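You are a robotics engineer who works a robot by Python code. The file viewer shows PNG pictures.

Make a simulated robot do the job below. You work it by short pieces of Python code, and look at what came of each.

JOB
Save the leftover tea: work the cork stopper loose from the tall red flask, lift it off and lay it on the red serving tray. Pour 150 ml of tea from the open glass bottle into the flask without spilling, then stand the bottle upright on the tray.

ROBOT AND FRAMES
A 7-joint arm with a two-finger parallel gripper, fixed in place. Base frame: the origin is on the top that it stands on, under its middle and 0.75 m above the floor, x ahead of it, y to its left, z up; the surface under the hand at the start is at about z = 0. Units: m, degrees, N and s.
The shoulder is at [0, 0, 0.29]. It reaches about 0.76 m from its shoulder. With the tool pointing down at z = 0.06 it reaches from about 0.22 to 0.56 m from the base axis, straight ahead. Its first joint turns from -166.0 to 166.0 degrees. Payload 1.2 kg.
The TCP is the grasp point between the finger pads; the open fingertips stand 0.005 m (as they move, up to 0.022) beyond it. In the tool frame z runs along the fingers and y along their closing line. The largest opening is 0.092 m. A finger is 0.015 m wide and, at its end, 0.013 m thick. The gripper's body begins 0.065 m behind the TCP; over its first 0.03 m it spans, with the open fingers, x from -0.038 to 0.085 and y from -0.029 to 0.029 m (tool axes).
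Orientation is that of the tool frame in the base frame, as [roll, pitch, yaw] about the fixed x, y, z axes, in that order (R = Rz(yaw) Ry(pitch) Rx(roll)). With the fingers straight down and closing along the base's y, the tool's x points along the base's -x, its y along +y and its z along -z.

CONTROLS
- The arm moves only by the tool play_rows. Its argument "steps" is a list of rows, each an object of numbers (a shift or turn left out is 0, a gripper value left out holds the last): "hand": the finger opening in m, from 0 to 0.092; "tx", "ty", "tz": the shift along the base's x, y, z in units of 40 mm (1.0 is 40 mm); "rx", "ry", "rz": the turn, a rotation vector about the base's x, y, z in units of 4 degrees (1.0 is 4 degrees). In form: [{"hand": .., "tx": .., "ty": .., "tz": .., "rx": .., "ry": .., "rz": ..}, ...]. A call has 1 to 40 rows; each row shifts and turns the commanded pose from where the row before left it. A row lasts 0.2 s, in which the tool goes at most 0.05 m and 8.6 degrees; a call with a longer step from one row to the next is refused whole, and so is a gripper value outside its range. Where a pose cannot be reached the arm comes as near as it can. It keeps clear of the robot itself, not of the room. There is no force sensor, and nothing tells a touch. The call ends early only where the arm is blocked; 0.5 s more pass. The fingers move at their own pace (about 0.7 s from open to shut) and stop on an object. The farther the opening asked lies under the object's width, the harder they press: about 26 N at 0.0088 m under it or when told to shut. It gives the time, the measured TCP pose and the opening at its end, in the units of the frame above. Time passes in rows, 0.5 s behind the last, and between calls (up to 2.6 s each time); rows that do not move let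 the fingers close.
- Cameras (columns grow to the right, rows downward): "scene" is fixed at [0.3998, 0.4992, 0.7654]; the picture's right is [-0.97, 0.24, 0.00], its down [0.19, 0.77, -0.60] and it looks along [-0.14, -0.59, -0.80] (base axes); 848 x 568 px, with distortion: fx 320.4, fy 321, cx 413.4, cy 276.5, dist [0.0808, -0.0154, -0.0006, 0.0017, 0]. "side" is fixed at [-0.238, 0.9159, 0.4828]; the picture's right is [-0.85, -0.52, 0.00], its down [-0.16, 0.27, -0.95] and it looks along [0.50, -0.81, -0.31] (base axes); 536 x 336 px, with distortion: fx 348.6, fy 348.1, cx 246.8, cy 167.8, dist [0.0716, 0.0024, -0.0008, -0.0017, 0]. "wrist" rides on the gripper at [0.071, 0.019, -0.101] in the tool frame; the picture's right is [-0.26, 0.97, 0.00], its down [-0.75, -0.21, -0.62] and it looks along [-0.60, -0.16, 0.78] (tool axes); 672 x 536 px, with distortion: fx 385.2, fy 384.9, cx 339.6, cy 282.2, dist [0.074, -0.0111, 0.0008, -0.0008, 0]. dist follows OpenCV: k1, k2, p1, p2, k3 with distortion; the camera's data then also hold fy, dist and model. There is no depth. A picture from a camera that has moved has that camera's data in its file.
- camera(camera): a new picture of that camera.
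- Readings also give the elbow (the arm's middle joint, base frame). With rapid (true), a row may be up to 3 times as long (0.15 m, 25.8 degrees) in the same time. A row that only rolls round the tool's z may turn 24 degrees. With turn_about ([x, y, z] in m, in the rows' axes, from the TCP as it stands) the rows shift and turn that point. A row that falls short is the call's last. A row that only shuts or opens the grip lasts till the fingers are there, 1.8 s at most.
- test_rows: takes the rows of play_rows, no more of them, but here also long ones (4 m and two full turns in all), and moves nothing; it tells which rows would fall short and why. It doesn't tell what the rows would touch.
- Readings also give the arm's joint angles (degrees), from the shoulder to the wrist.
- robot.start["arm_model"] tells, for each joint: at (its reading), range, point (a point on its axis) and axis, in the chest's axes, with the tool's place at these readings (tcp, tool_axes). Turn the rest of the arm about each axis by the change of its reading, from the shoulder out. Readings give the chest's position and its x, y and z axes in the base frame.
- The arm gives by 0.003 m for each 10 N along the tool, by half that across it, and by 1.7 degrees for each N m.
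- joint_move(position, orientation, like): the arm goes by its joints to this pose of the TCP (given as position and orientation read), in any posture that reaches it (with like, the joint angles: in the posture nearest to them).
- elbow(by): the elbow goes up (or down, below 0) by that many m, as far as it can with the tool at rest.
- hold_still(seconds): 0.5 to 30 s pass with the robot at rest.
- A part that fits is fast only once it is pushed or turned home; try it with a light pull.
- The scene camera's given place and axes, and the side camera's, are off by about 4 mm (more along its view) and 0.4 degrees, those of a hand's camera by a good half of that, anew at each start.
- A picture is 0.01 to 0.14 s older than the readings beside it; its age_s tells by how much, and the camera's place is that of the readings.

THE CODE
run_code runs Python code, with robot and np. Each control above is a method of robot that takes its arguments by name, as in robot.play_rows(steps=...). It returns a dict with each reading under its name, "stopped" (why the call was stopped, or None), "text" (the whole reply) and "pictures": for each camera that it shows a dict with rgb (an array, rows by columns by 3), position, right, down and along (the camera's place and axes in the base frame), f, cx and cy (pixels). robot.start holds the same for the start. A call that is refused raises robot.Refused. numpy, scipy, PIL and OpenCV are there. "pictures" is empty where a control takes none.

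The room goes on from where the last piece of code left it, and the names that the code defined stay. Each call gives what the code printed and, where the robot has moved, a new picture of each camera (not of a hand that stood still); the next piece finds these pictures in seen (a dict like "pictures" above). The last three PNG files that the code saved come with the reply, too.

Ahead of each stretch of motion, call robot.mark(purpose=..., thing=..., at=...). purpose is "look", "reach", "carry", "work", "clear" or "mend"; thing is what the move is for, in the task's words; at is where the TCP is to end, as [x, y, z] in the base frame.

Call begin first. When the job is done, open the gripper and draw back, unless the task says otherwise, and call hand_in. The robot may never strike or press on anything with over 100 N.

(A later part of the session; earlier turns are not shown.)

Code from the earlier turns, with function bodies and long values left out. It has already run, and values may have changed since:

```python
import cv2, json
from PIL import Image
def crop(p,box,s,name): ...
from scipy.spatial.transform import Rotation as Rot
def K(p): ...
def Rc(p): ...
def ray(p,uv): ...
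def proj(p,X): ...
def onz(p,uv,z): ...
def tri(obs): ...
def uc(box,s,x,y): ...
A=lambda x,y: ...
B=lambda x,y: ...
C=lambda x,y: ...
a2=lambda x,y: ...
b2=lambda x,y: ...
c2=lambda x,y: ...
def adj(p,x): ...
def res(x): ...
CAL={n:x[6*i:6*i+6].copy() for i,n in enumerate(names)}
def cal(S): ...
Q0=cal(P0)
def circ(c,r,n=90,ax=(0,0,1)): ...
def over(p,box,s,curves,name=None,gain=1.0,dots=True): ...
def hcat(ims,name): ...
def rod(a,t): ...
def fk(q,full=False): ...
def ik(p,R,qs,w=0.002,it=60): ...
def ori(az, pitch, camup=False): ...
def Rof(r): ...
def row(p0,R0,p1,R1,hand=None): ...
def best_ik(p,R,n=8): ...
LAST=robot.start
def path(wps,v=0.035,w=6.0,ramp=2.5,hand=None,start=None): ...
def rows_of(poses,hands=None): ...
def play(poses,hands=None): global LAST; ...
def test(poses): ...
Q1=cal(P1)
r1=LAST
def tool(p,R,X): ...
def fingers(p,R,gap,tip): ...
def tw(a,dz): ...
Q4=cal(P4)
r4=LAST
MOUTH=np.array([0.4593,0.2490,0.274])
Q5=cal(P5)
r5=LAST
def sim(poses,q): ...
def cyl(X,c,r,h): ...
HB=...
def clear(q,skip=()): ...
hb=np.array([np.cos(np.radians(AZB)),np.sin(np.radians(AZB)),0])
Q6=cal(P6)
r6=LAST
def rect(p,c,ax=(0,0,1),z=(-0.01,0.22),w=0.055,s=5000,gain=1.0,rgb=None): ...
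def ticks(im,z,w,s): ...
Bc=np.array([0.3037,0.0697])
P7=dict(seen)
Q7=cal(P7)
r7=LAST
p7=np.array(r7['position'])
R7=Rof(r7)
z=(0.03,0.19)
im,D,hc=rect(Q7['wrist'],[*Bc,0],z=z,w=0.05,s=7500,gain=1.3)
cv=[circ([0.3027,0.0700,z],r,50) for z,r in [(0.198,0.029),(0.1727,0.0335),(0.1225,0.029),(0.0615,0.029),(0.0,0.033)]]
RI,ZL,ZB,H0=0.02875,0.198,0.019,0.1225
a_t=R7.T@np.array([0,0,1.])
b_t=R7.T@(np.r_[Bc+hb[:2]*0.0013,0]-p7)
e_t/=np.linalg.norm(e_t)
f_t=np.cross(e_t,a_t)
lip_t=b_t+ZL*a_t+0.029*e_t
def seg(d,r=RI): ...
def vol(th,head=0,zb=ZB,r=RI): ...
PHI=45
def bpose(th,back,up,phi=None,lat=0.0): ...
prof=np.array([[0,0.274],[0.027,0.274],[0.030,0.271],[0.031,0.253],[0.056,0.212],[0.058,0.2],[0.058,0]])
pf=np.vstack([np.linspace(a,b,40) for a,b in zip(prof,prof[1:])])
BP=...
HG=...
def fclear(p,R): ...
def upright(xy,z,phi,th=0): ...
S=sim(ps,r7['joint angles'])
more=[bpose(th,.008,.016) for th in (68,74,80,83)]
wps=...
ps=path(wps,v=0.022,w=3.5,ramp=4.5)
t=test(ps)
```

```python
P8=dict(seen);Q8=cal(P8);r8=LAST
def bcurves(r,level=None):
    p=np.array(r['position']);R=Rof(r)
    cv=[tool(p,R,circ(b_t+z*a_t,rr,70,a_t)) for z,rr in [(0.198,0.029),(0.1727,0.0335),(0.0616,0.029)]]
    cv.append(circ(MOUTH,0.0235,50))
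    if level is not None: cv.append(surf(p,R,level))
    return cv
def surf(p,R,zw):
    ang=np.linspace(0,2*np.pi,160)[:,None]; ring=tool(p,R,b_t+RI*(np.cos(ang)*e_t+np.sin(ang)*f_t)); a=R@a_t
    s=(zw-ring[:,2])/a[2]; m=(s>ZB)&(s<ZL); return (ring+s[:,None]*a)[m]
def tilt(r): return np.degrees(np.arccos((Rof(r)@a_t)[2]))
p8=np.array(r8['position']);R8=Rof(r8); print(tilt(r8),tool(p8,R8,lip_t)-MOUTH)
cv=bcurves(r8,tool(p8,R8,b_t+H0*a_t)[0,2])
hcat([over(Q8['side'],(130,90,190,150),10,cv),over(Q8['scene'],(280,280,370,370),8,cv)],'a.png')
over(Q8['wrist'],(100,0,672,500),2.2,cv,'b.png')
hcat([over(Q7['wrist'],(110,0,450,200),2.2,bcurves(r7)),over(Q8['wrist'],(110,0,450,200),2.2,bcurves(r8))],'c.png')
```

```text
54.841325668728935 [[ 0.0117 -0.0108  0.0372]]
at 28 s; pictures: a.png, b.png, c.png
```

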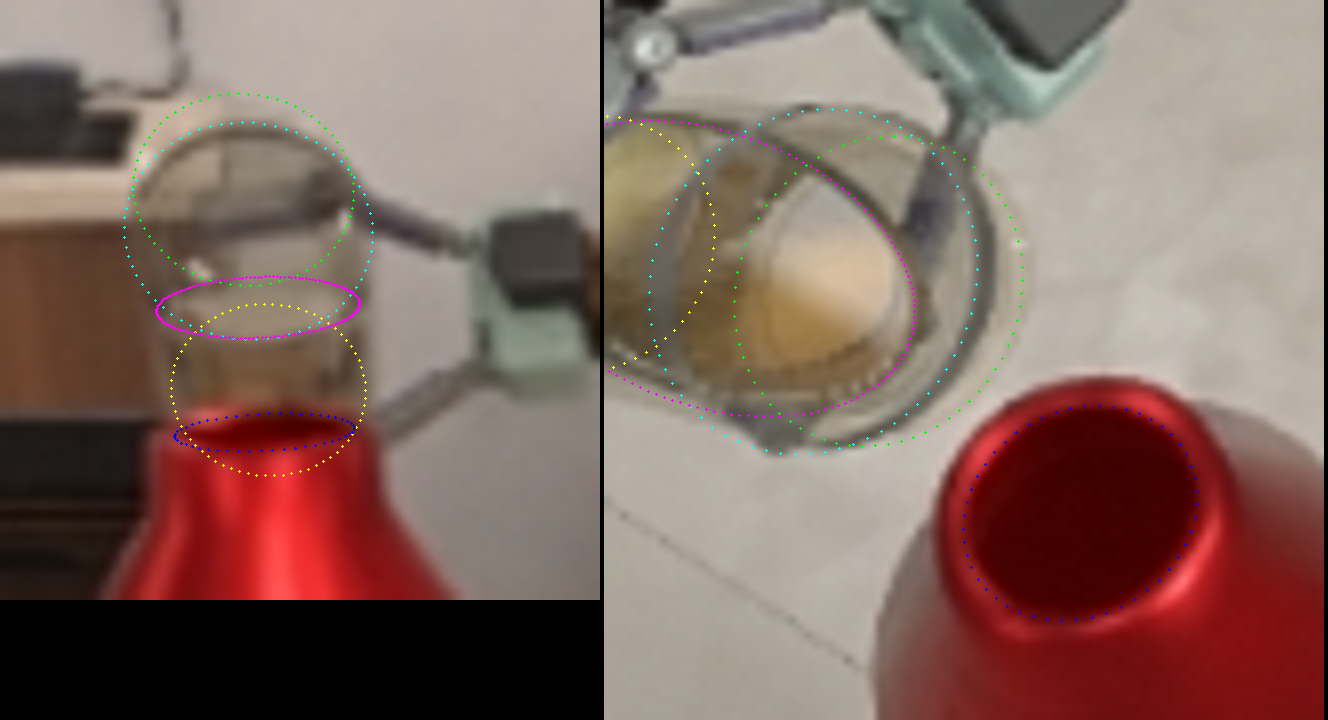

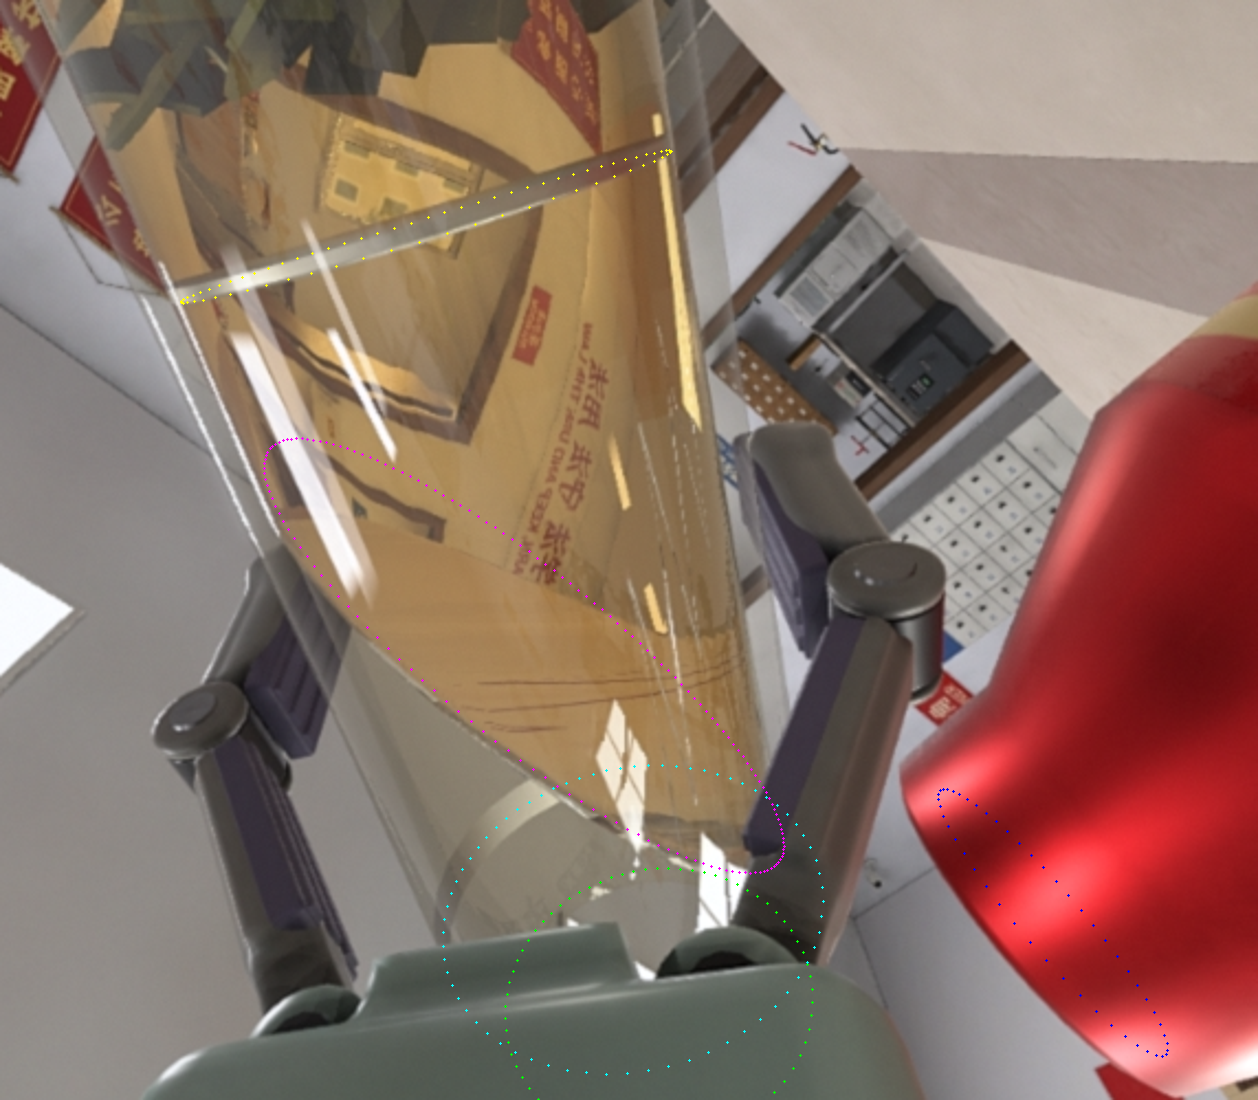

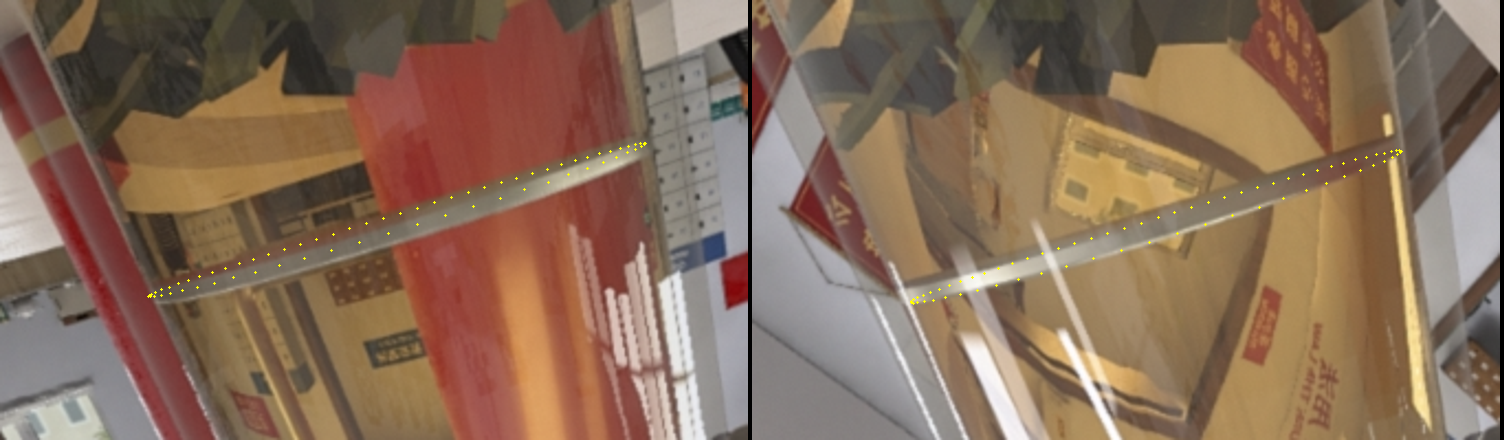

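```python
# tool pose from the wrist camera's own pose (same instant as the picture)
w7=Q7['wrist']; Rct=Rc(w7)@R7; pct=R7.T@(w7['position']-p7)
print(pct, [ (Rof(r).T@(Q['wrist']['position']-r['position'])) for Q,r in ((Q6,r6),(Q8,r8),(Q5,r5),(Q4,r4))])
def toolpose(w): 
    R=Rc(w).T@Rct; return w['position']-R@pct,R
for Q,r in ((Q6,r6),(Q8,r8),(Q5,r5),(Q4,r4),(Q1,r1)):
    p,R=toolpose(Q['wrist']); print((p-r['position'])*1000,np.degrees(Rot.from_matrix(R@Rof(r).T).as_rotvec()))
def brect(w,z=(0.035,0.19),s=7500,wd=0.045,gain=1.3):
    p,R=toolpose(w); im,D,hc=rect(w,tool(p,R,b_t)[0],R@a_t,z=z,w=wd,s=s,gain=gain); return ticks(im,z,wd,s),D,hc
hcat([brect(Q7['wrist'])[0],brect(Q8['wrist'])[0]],'a.png'); print(brect(Q8['wrist'])[1:])
```

```text
[ 0.0703  0.0193 -0.1006] [array([ 0.0707,  0.0194, -0.1018]), array([ 0.0715,  0.019 , -0.1013]), array([ 0.07  ,  0.0195, -0.1033]), array([ 0.0733,  0.02  , -0.1038])]
[-0.4751 -1.138  -0.2399] [-0.0497 -0.0169 -0.0154]
[-0.0902 -1.3571 -0.1649] [ 0.0681 -0.044   0.0655]
[-0.2294 -0.4061  2.683 ] [-0.0339  0.028  -0.1427]
[-3.3439 -0.9412  2.7692] [ 0.0908 -0.1888  0.0331]
[-0.7252 -0.1055  3.6412] [-0.0509 -0.1864 -0.1413]
(np.float64(0.11112050474597132), np.float64(0.05872714939871642))
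at 28 s; pictures: a.png
```

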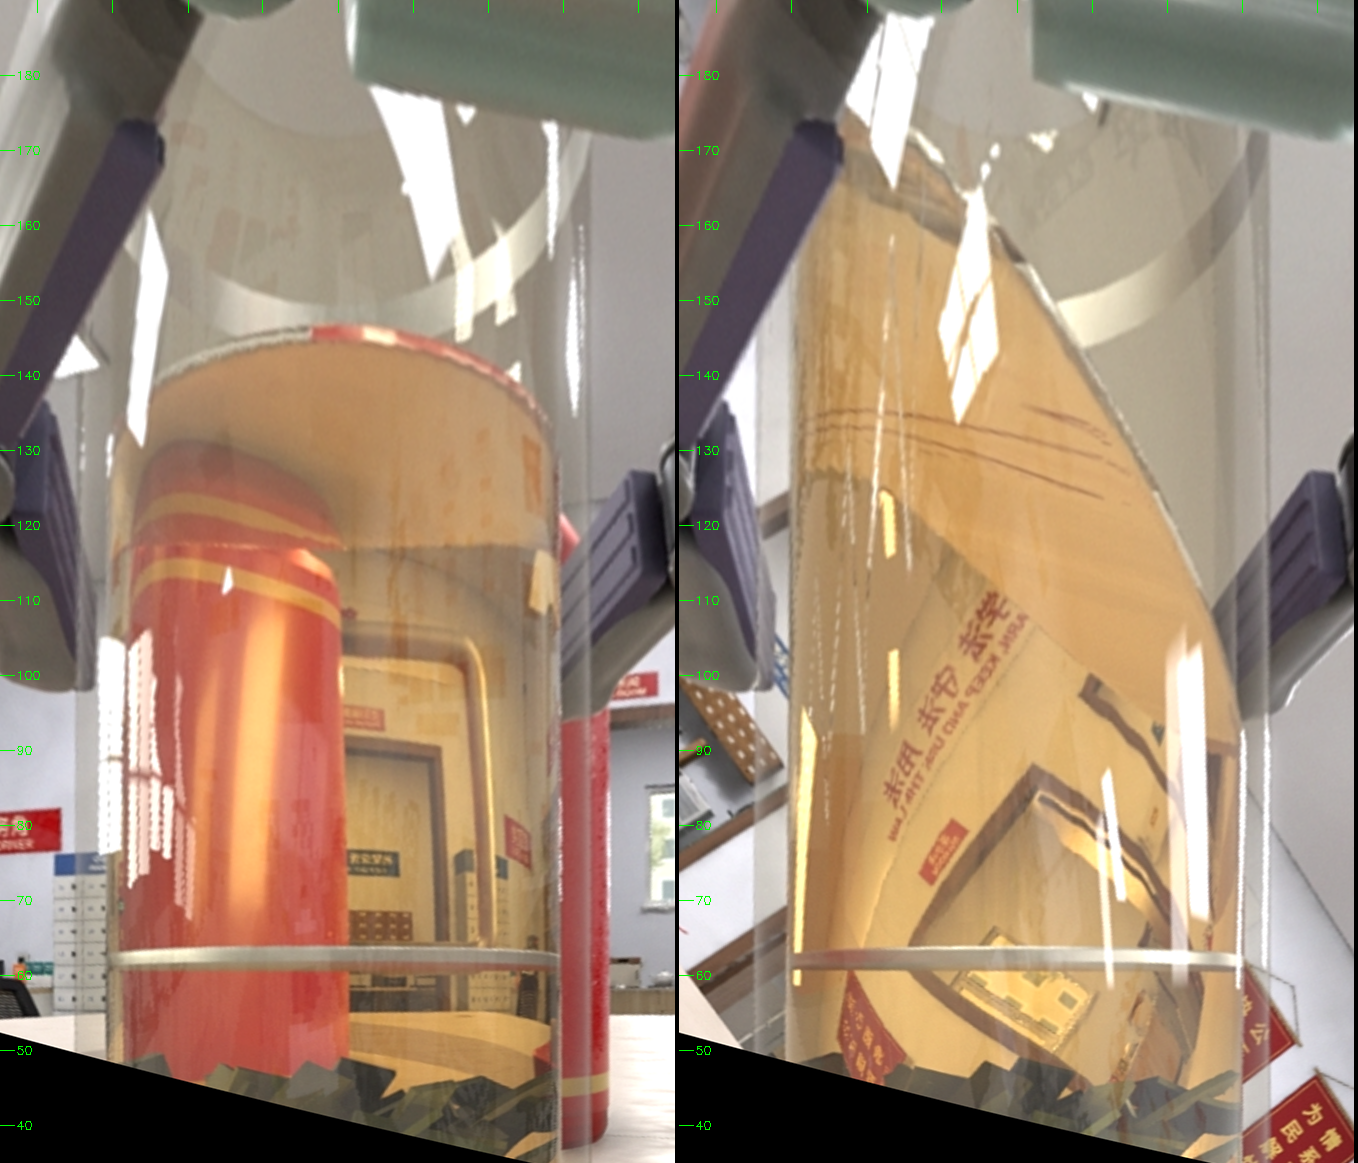

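```python
def pour(th):
    return bpose(th,np.interp(th,[55,62,67,80],[.016,.011,.009,.009]),np.interp(th,[55,62,66,69,74,80],[.037,.027,.0225,.020,.017,.0155]))
ths=[55.7,57.5,60,62.5,64.6,66.2,67.3,68.1,68.7]+list(np.linspace(69.15,75,15))
ps=[pour(t) for t in ths]
print(min(min(fclear(*a)) for a in ps))
t=test(ps);print(t); assert t=='every row is in reach'
robot.mark(purpose='work',thing='tea from the glass bottle into the flask',at=pour(79.5)[0].tolist())
r=play(ps); r9=r; P9=dict(r['pictures']); print(P9.keys(),tilt(r))
Q9=cal(P9)
ims=[over(Q9[n],b,s,[]) for n,b,s in (('side',(130,90,190,150),10),('scene',(280,280,370,370),8)) if n in Q9]
if ims: hcat(ims,'a.png')
if 'wrist' in Q9: over(Q9['wrist'],(100,0,672,536),2,[],'b.png')
```

```text
6.8
every row is in reach
rows 24 t 33.5 stopped None pos [0.5333, 0.1783, 0.2971] err mm [ 1.7 -0.7  0.9] deg [ 0.11 -0.07  0.01] gap 0.0652 q [14.1, 42.6, 25.7, 106.6, -36.2, -38.0, -120.1]
dict_keys([]) 74.96505758524488
at 34 s; pictures: scene, wrist, side
```

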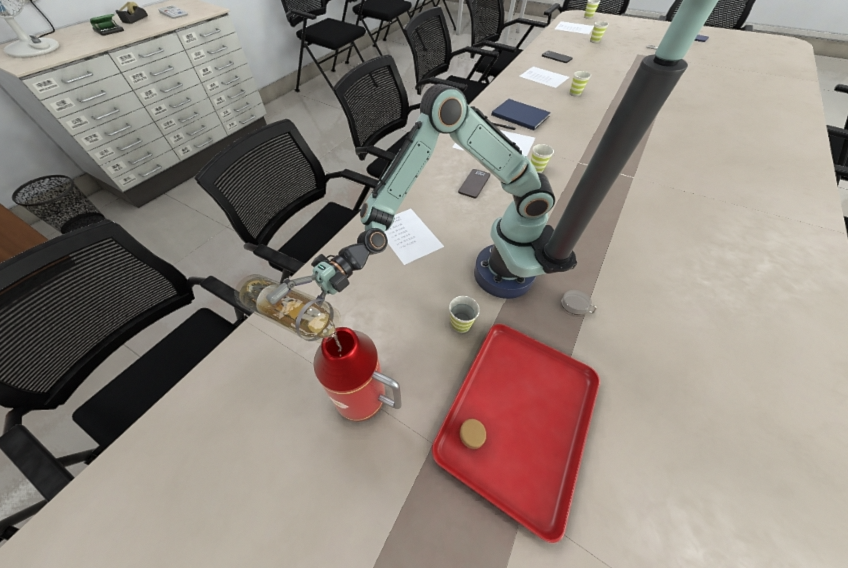

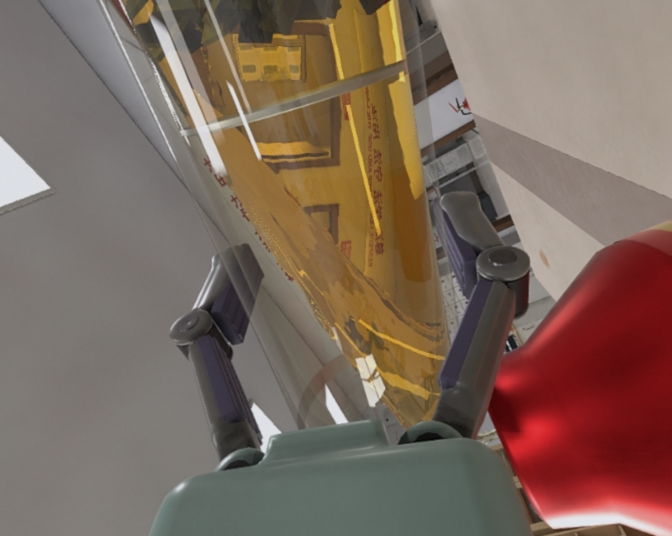

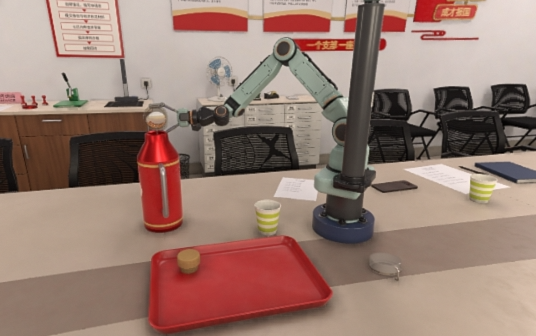

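```python
P9=dict(seen);Q9=cal(P9)
print('spot',onz(Q9['wrist'],(543,256),0),'earlier',onz(Q5['wrist'],(536,520),0))
def volz(p,R,zw,zb=ZB,r=RI):
    a=R@a_t; b=tool(p,R,b_t)[0]; s=np.linspace(zb,ZL,2000); sn=np.sqrt(1-a[2]**2)
    return seg((zw-(b[2]+s*a[2]))/sn+r,r).mean()*(ZL-zb)*1e6
V0=np.pi*RI**2*(H0-ZB)*1e6
def show(Q,heads=(0,0.003,0.006)):
    w=Q['wrist'];p,R=toolpose(w); lz=tool(p,R,b_t+ZL*a_t+RI*e_t)[0,2]
    print('tilt',np.degrees(np.arccos((R@a_t)[2])),'lip',tool(p,R,lip_t)[0]-MOUTH,[(h,round(V0-volz(p,R,lz+h),1)) for h in heads])
    over(w,(110,0,470,440),2.8,[surf(p,R,lz+h) for h in heads],'b.png',gain=1.25)
    hcat([over(Q['side'],(130,90,190,150),10,[]),over(Q['scene'],(280,280,370,370),8,[])],'a.png')
show(Q9)
```

```text
spot [0.802  1.5817 0.    ] earlier [0.7824 1.5864 0.    ]
tilt 74.92136160514086 lip [ 0.0071 -0.0081  0.0191] [(0, np.float64(77.2)), (0.003, np.float64(50.0)), (0.006, np.float64(22.3))]
at 34 s; pictures: b.png, a.png
```

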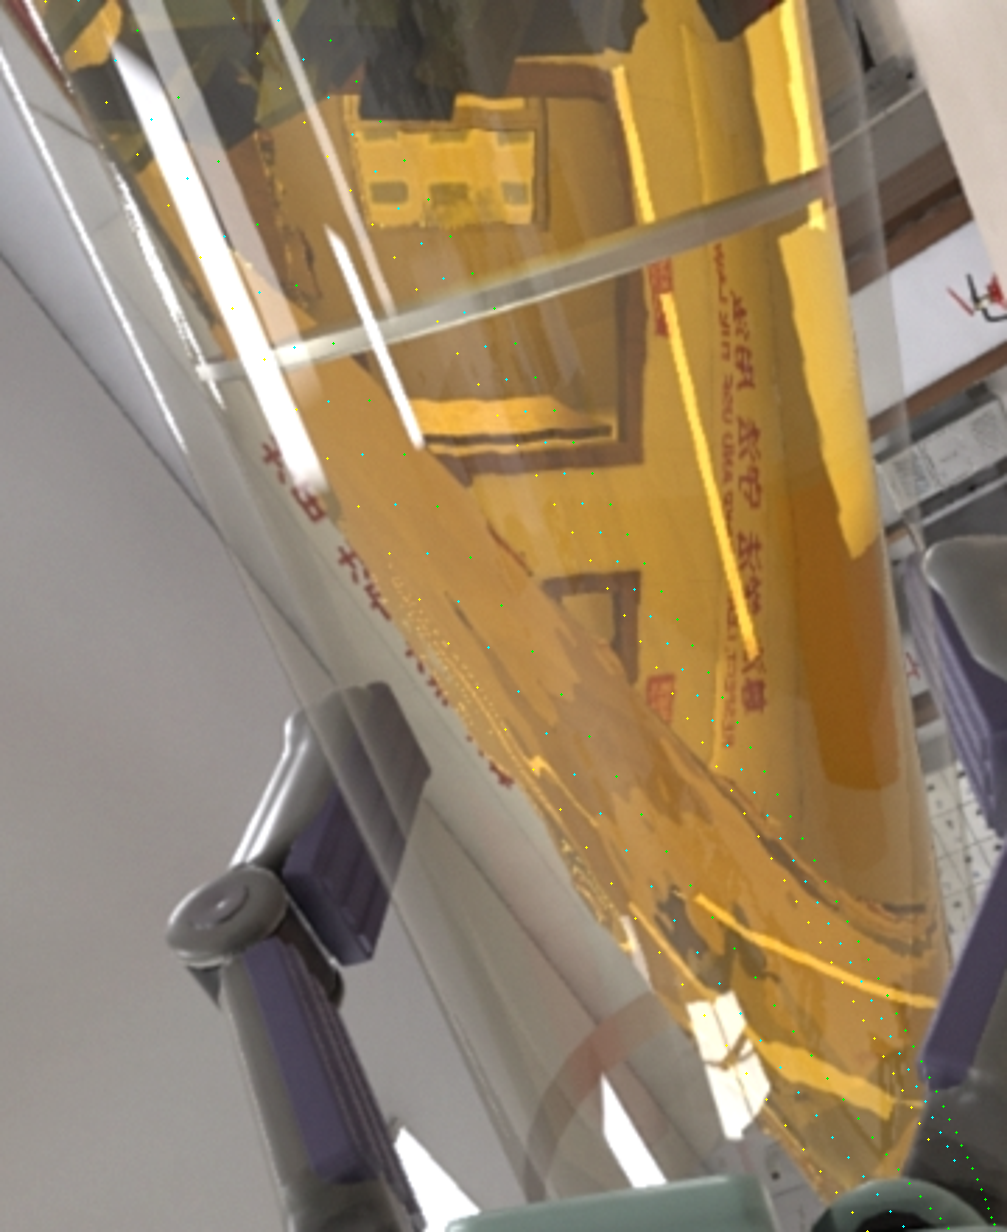

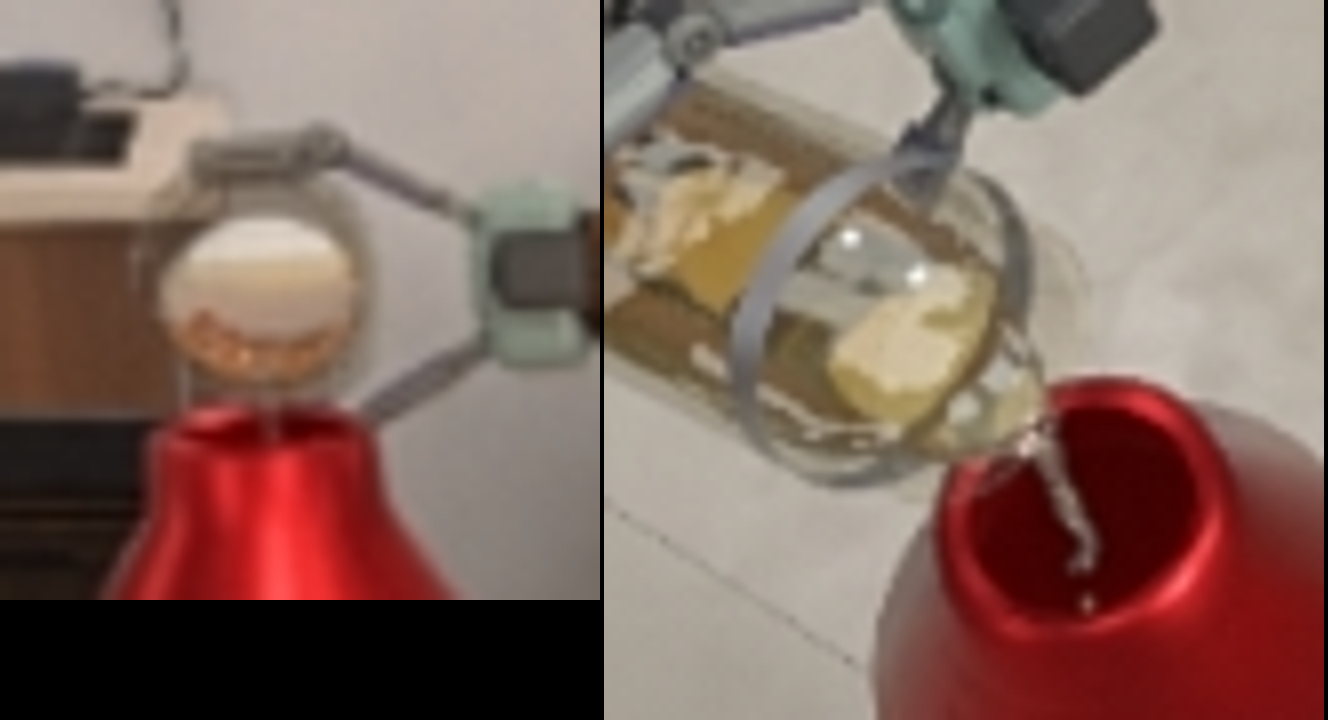

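```python
def unwrap(w,h=(-0.008,0.012),sr=(0.045,0.16),ky=16000,kx=8000,gain=1.25):
    p,R=toolpose(w); a=R@a_t; b=tool(p,R,b_t)[0]
    up=np.array([0,0,1.])-a*a[2]; up/=np.linalg.norm(up); sd=np.cross(a,up); sd*=np.sign(sd@(w['position']-b))
    lz=(b+ZL*a-RI*up)[2]
    Sg,Hg=np.meshgrid(np.arange(sr[0],sr[1],1/kx),np.arange(h[1],h[0],-1/ky))
    u=(lz+Hg-b[2]-Sg*a[2])/up[2]; ok=np.abs(u)<RI; v=np.sqrt(np.maximum(RI**2-u**2,0))
    X=b+Sg[...,None]*a+u[...,None]*up+v[...,None]*sd
    uv=proj(w,X.reshape(-1,3)).reshape(*Sg.shape,2).astype(np.float32)
    im=cv2.remap(np.clip(w['rgb']*gain,0,255).astype(np.uint8),uv[...,0],uv[...,1],cv2.INTER_CUBIC); im[~ok]=0
    im=np.pad(im,((0,6),(70,0),(0,0)))
    for hh in np.arange(np.ceil(h[0]*1000),h[1]*1000,1):
        y=int(round((h[1]-hh/1000)*ky)); cv2.line(im,(62,y),(80,y),(0,255,0),1); cv2.line(im,(500,y),(506,y),(0,0,255),1);cv2.line(im,(700,y),(706,y),(0,0,255),1)
        cv2.putText(im,'%d:%d'%(hh,round(V0-volz(p,R,lz+hh/1000))),(0,y+4),0,0.4,(0,255,0),1)
    return im
def snap(n):
    r=robot.camera(camera=n); print(r['text'][:60].replace('\n',' | '),r['pictures'][n]['age_s']); return adj(r['pictures'][n],CAL[n])
w=snap('wrist'); sc=snap('scene')
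p,R=toolpose(w); print(np.degrees(np.arccos((R@a_t)[2])),tool(p,R,lip_t)[0]-MOUTH)
Image.fromarray(np.vstack([unwrap(Q9['wrist']),unwrap(w)])).save('a.png')
over(sc,(280,280,370,370),8,[],'b.png')
```

```text
taken 0.023
taken 0.029
74.91403274229117 [ 0.0071 -0.0081  0.0192]
at 38 s; pictures: a.png, b.png
```

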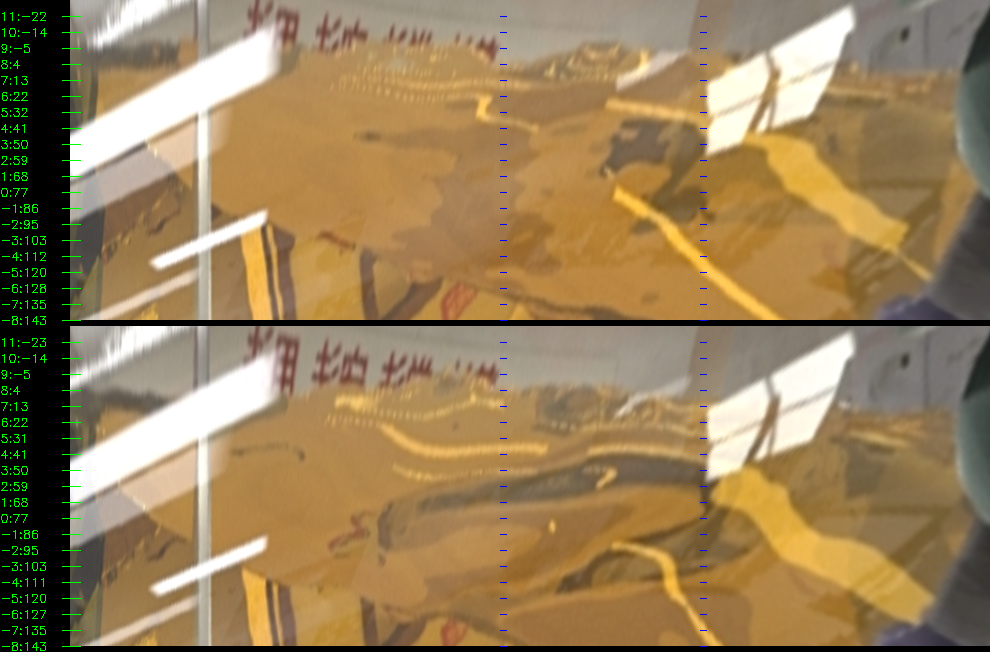

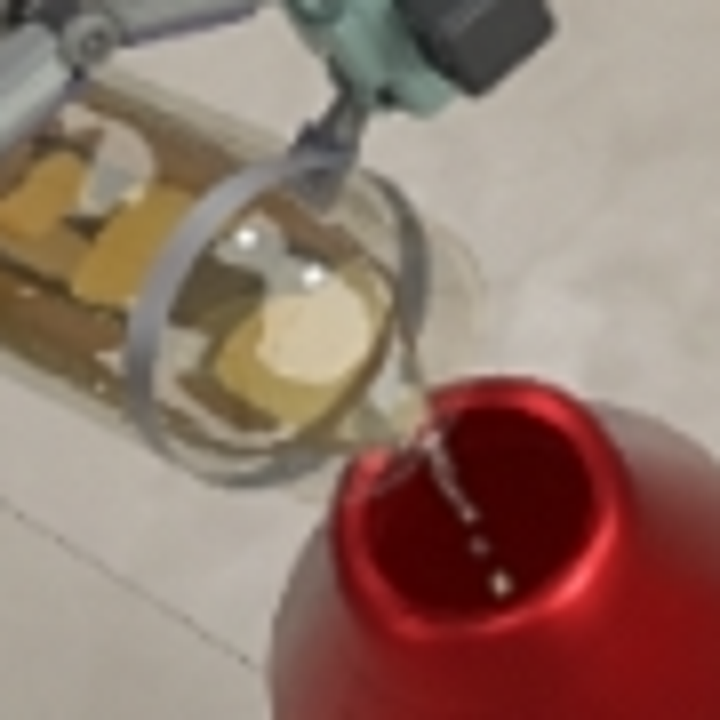

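```python
b_t=b_t+0.0005*e_t
Pw=w
w=snap('wrist')
Image.fromarray(np.vstack([unwrap(Q8['wrist'],h=(-0.028,-0.012),sr=(0.05,0.165)),unwrap(Pw,h=(-0.002,0.013),sr=(0.045,0.16)),unwrap(w,h=(-0.002,0.013),sr=(0.045,0.16))])).save('a.png')
z=(0.14,0.23)
im,D,hc=rect(Q6['wrist'],[*Bc,0],z=z,w=0.045,s=11000,gain=1.0)
im=np.clip((im.astype(float)-110)*5,0,255).astype(np.uint8)
Image.fromarray(ticks(im,z,0.045,11000)).save('b.png')
```

```text
taken 0.05
at 41 s; pictures: a.png, b.png
```

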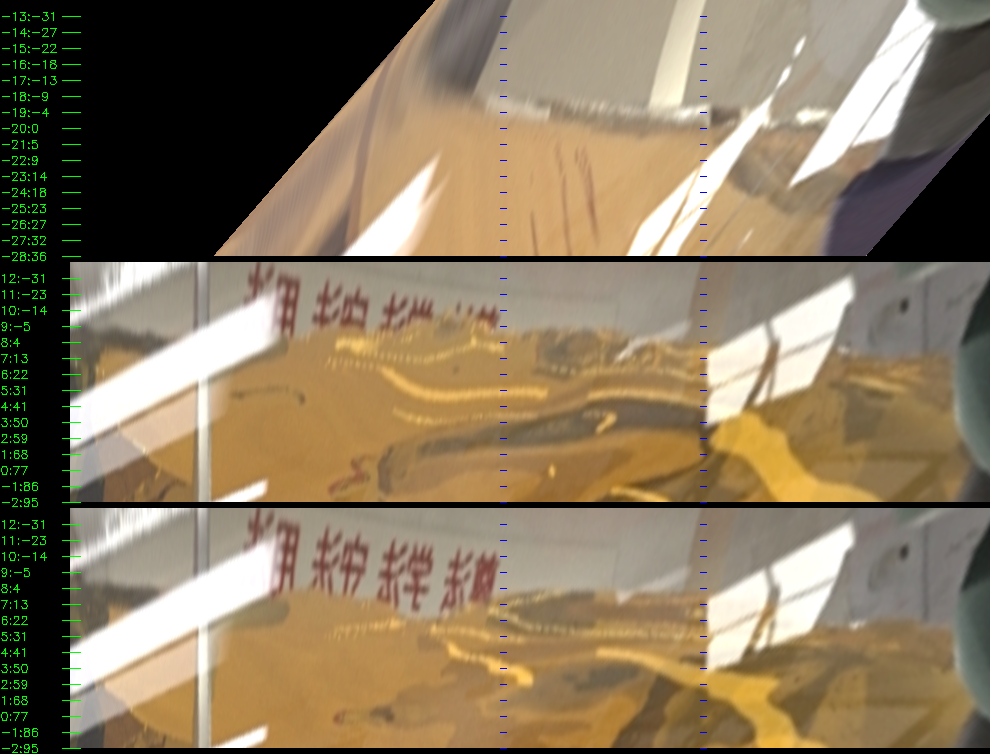

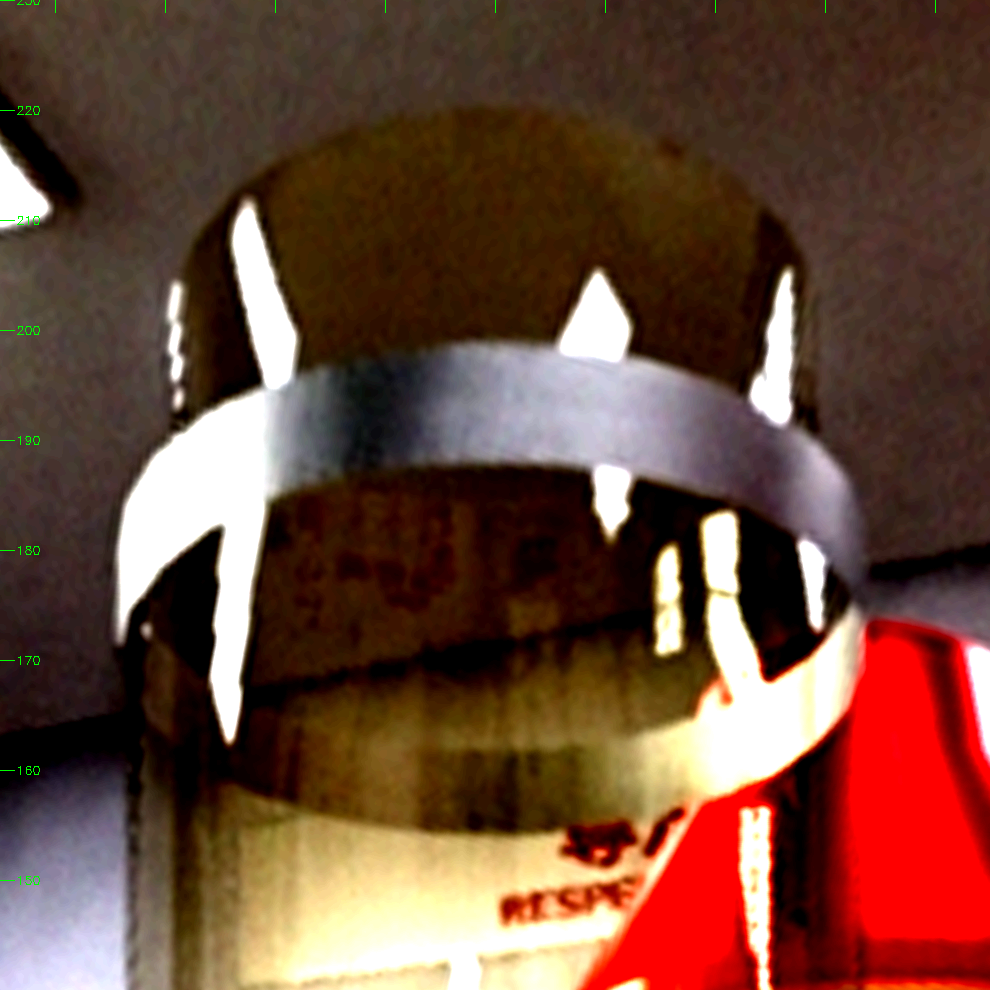

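```python
from scipy.optimize import brentq
def level(th,V,zb=ZB): return brentq(lambda h:vol(th,h,zb)-V,-0.12,0.06)
def simulate(ths,th0,poured0,off=0.00465,C=0.466,zb=ZB,wait=0,tau=0.12):
    V0_=np.pi*RI**2*(H0-zb)*1e6; V=V0_-poured0; dt=0.05
    T=np.r_[-wait,np.arange(len(ths)+1)*0.2,len(ths)*0.2+1]; TH=np.r_[th0,th0,ths,ths[-1]]; th=th0; qm=0; log=[]
    for t in np.arange(-wait,T[-1],dt):
        th+=(np.interp(t,T,TH)-th)*min(1,dt/tau)
        h=max(0,level(th,V,zb)-off); q=C*(h*1000)**2; V-=q*dt; qm=max(qm,q); log.append((t,th,V0_-V,q,level(th,V,zb)*1000))
    return V0_-V,qm,np.array(log)
_,_,lg=simulate(ths+[75]*45,55,0)
for t in (5.0,7.9,11.7,14.6): print(np.round(lg[np.argmin(abs(lg[:,0]-t))],1))
def plan(top,hold=12):
    up=[75.7,76.7,77.6,78.4]+list(np.linspace(79,top,13))
    return up+[top]*hold+[top-1.5,top-4.5,top-8,top-12,top-16,top-20,top-24,top-27.5,top-30.5,top-32.5,top-33.5]
for top in (83,83.5,84,84.5):
    print(top,len(plan(top)),[np.round(simulate(plan(top),75,23,**k)[:2],1) for k in ({},dict(C=0.35,off=0.0043),dict(C=0.65,off=0.005),dict(zb=0.014),dict(zb=0.024))])
```

```text
[ 5.  75.   3.6  5.8  8.1]
[ 7.9 75.  14.7  2.5  7. ]
[11.7 75.  21.2  1.2  6.2]
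[14.6 75.  24.   0.8  5.9]
83 40 [array([126.2,  26.1]), array([121.5,  24.9]), array([130.9,  26.9]), array([131. ,  27.4]), array([121.2,  24.7])]
83.5 40 [array([133.3,  28.9]), array([128.2,  27.5]), array([138.2,  29.9]), array([138.5,  30.3]), array([127.9,  27.4])]
84 40 [array([140.3,  31.7]), array([135. ,  30.2]), array([145.4,  32.9]), array([145.9,  33.4]), array([134.5,  30.1])]
84.5 40 [array([147.4,  34.6]), array([141.9,  33. ]), array([152.7,  36. ]), array([153.4,  36.4]), array([141.2,  32.8])]
at 41 s; pictures: none, as the robot has not moved
```

```python
ims=[]
for Q in (Q8,Q9):
    p,R=toolpose(Q['wrist'])
    cv=[tool(p,R,circ(b_t+z*a_t,rr,30,a_t)) for z,rr in [(0.0,0.033),(0.015,RI),(0.0616,RI)]]
    ims.append(np.vstack([over(Q['scene'],(230,268,300,328),10,[],gain=1.2),over(Q['scene'],(230,268,300,328),10,cv,gain=1.2)]))
hcat(ims,'a.png')
ims=[]
for n in ('side','scene','wrist'):
    z=(-0.03,0.07) if n=='side' else (-0.06,0.04)
    im,D,hc=rect(Q0[n],[0.3027,0.07,0],z=z,w=0.042,s=5500,gain=1.0);print(n,D,hc)
    im=np.clip((im.astype(float)-50)*2.2,0,255).astype(np.uint8); ims.append(ticks(im,z,0.042,5500))
hcat(ims,'b.png')
```

```text
side 1.0076317730904323 0.48245417727698076
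scene 0.43996020538372727 0.7623645043835898
wrist 0.17775704496387004 0.6216412244249487
at 41 s; pictures: a.png, b.png
```

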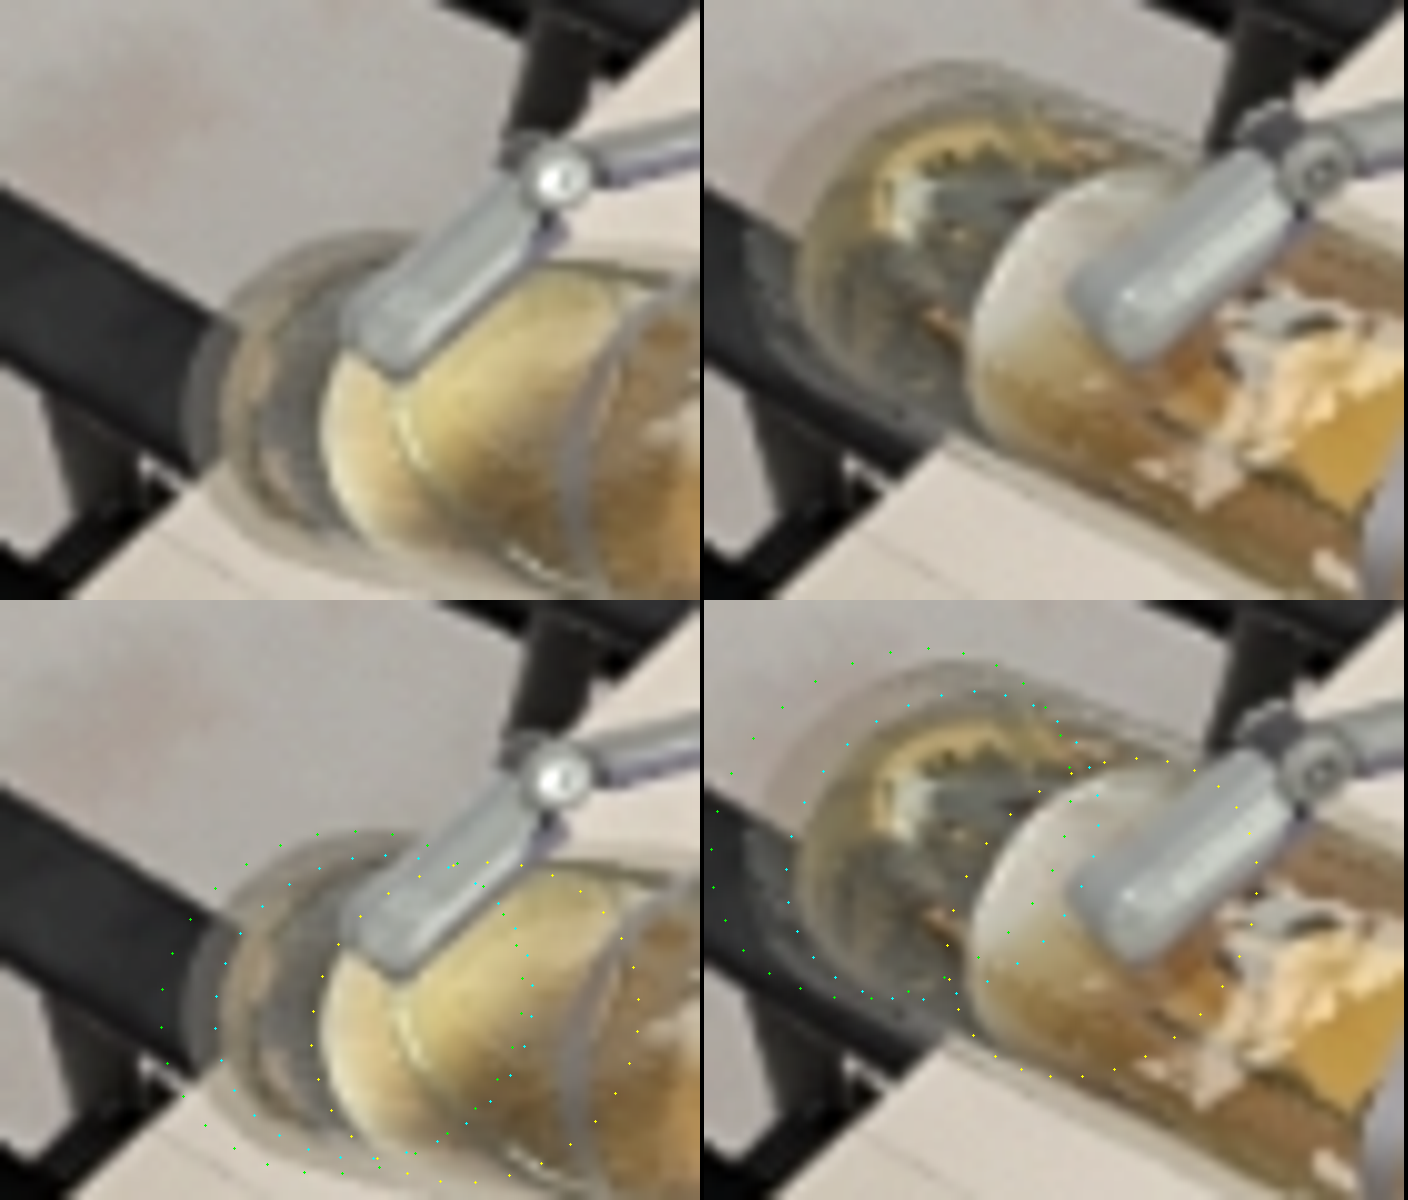

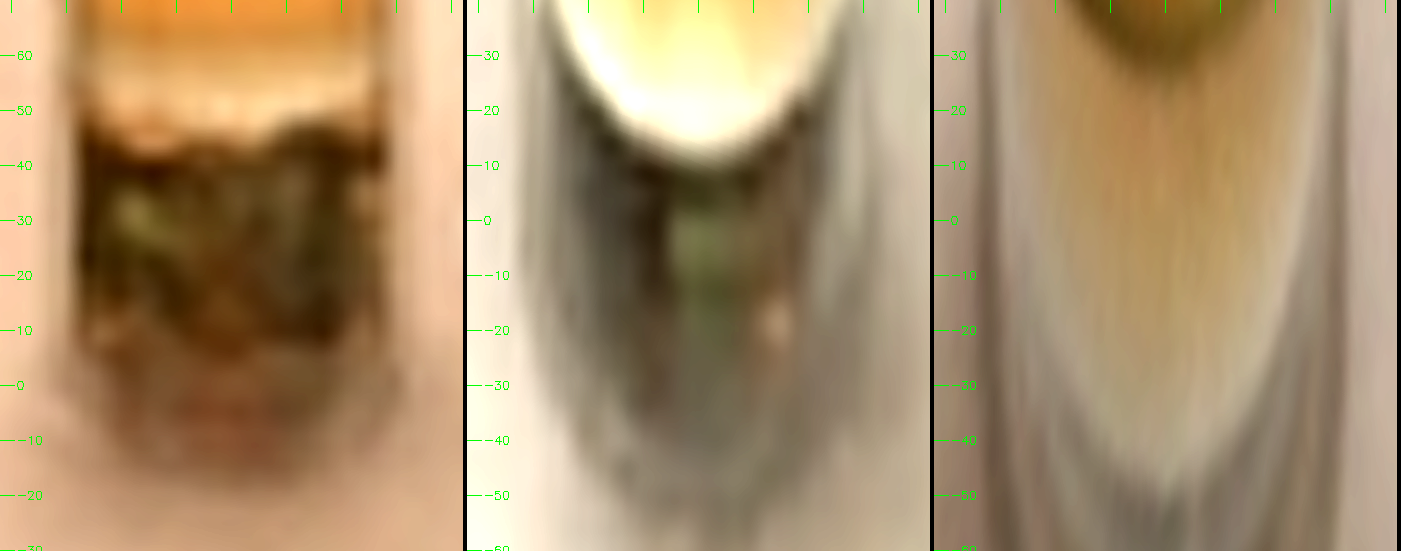

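```python
ZB=0.015; V0=np.pi*RI**2*(H0-ZB)*1e6
vol.__defaults__=(0,ZB,RI); volz.__defaults__=(ZB,RI); level.__defaults__=(ZB,); simulate.__defaults__=(0.00465,0.466,ZB,0,0.12)
b_t=b_t-0.0  # unchanged
ths2=[75.5,76.2,76.9,77.5]+list(np.linspace(78,82.8,15))+[82.8]*8
_,qm,lg=simulate(ths2+[82.8]*50,75,24); print(qm)
for t in (5.4,5.9,8.5,11.5,14.5): print(np.round(lg[np.argmin(abs(lg[:,0]-t))],1))
ps=[pour(t) for t in ths2]
print(min(min(fclear(*a)) for a in ps))
t=test(ps);print(t); assert t=='every row is in reach'
r=play(ps); r10=r; print(tilt(r))
```

```text
26.466787586691815
[  5.4  82.8 118.6  11.2   9.5]
[  5.9  82.8 123.5   8.9   9. ]
[  8.5  82.8 138.4   3.7   7.5]
[ 11.5  82.8 146.2   1.9   6.6]
[ 14.5  82.8 150.5   1.1   6.2]
6.9
every row is in reach
rows 27 t 50.1 stopped None pos [0.5299, 0.1801, 0.3071] err mm [-0.6 -0.  -0.3] deg [-0.14  0.09 -0.  ] gap 0.0652 q [12.8, 40.8, 24.4, 107.1, -36.5, -39.0, -126.3]
82.83393188717355
at 50 s; pictures: scene, wrist, side
```

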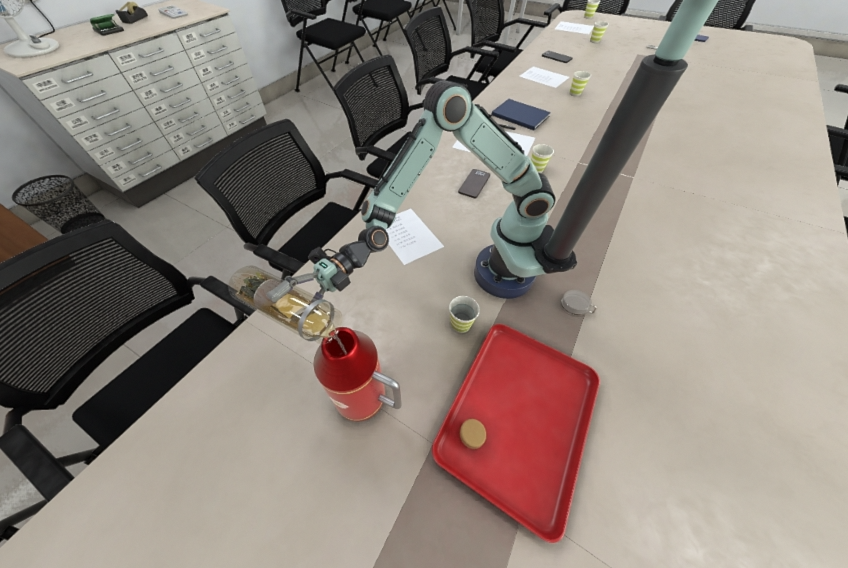

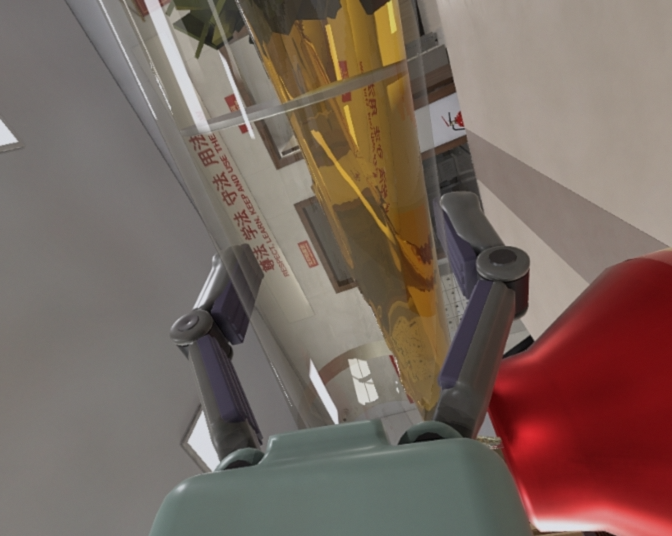

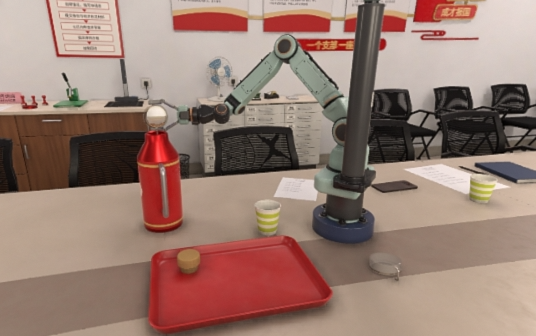

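```python
P10=dict(seen);Q10=cal(P10)
p,R=toolpose(Q10['wrist']); print(np.degrees(np.arccos((R@a_t)[2])),tool(p,R,lip_t)[0]-MOUTH,Q10['wrist']['age_s'])
Image.fromarray(unwrap(Q10['wrist'],h=(0.002,0.016),sr=(0.04,0.175),ky=24000)).save('a.png')
hcat([over(Q10['side'],(130,90,190,150),10,[]),over(Q10['scene'],(280,280,370,370),8,[])],'b.png')
hcat([brect(Q8['wrist'])[0],brect(Q10['wrist'])[0]],'c.png')
```

```text
82.77272547308266 [ 0.0041 -0.0072  0.0158] 0.028
at 50 s; pictures: a.png, b.png, c.png
```

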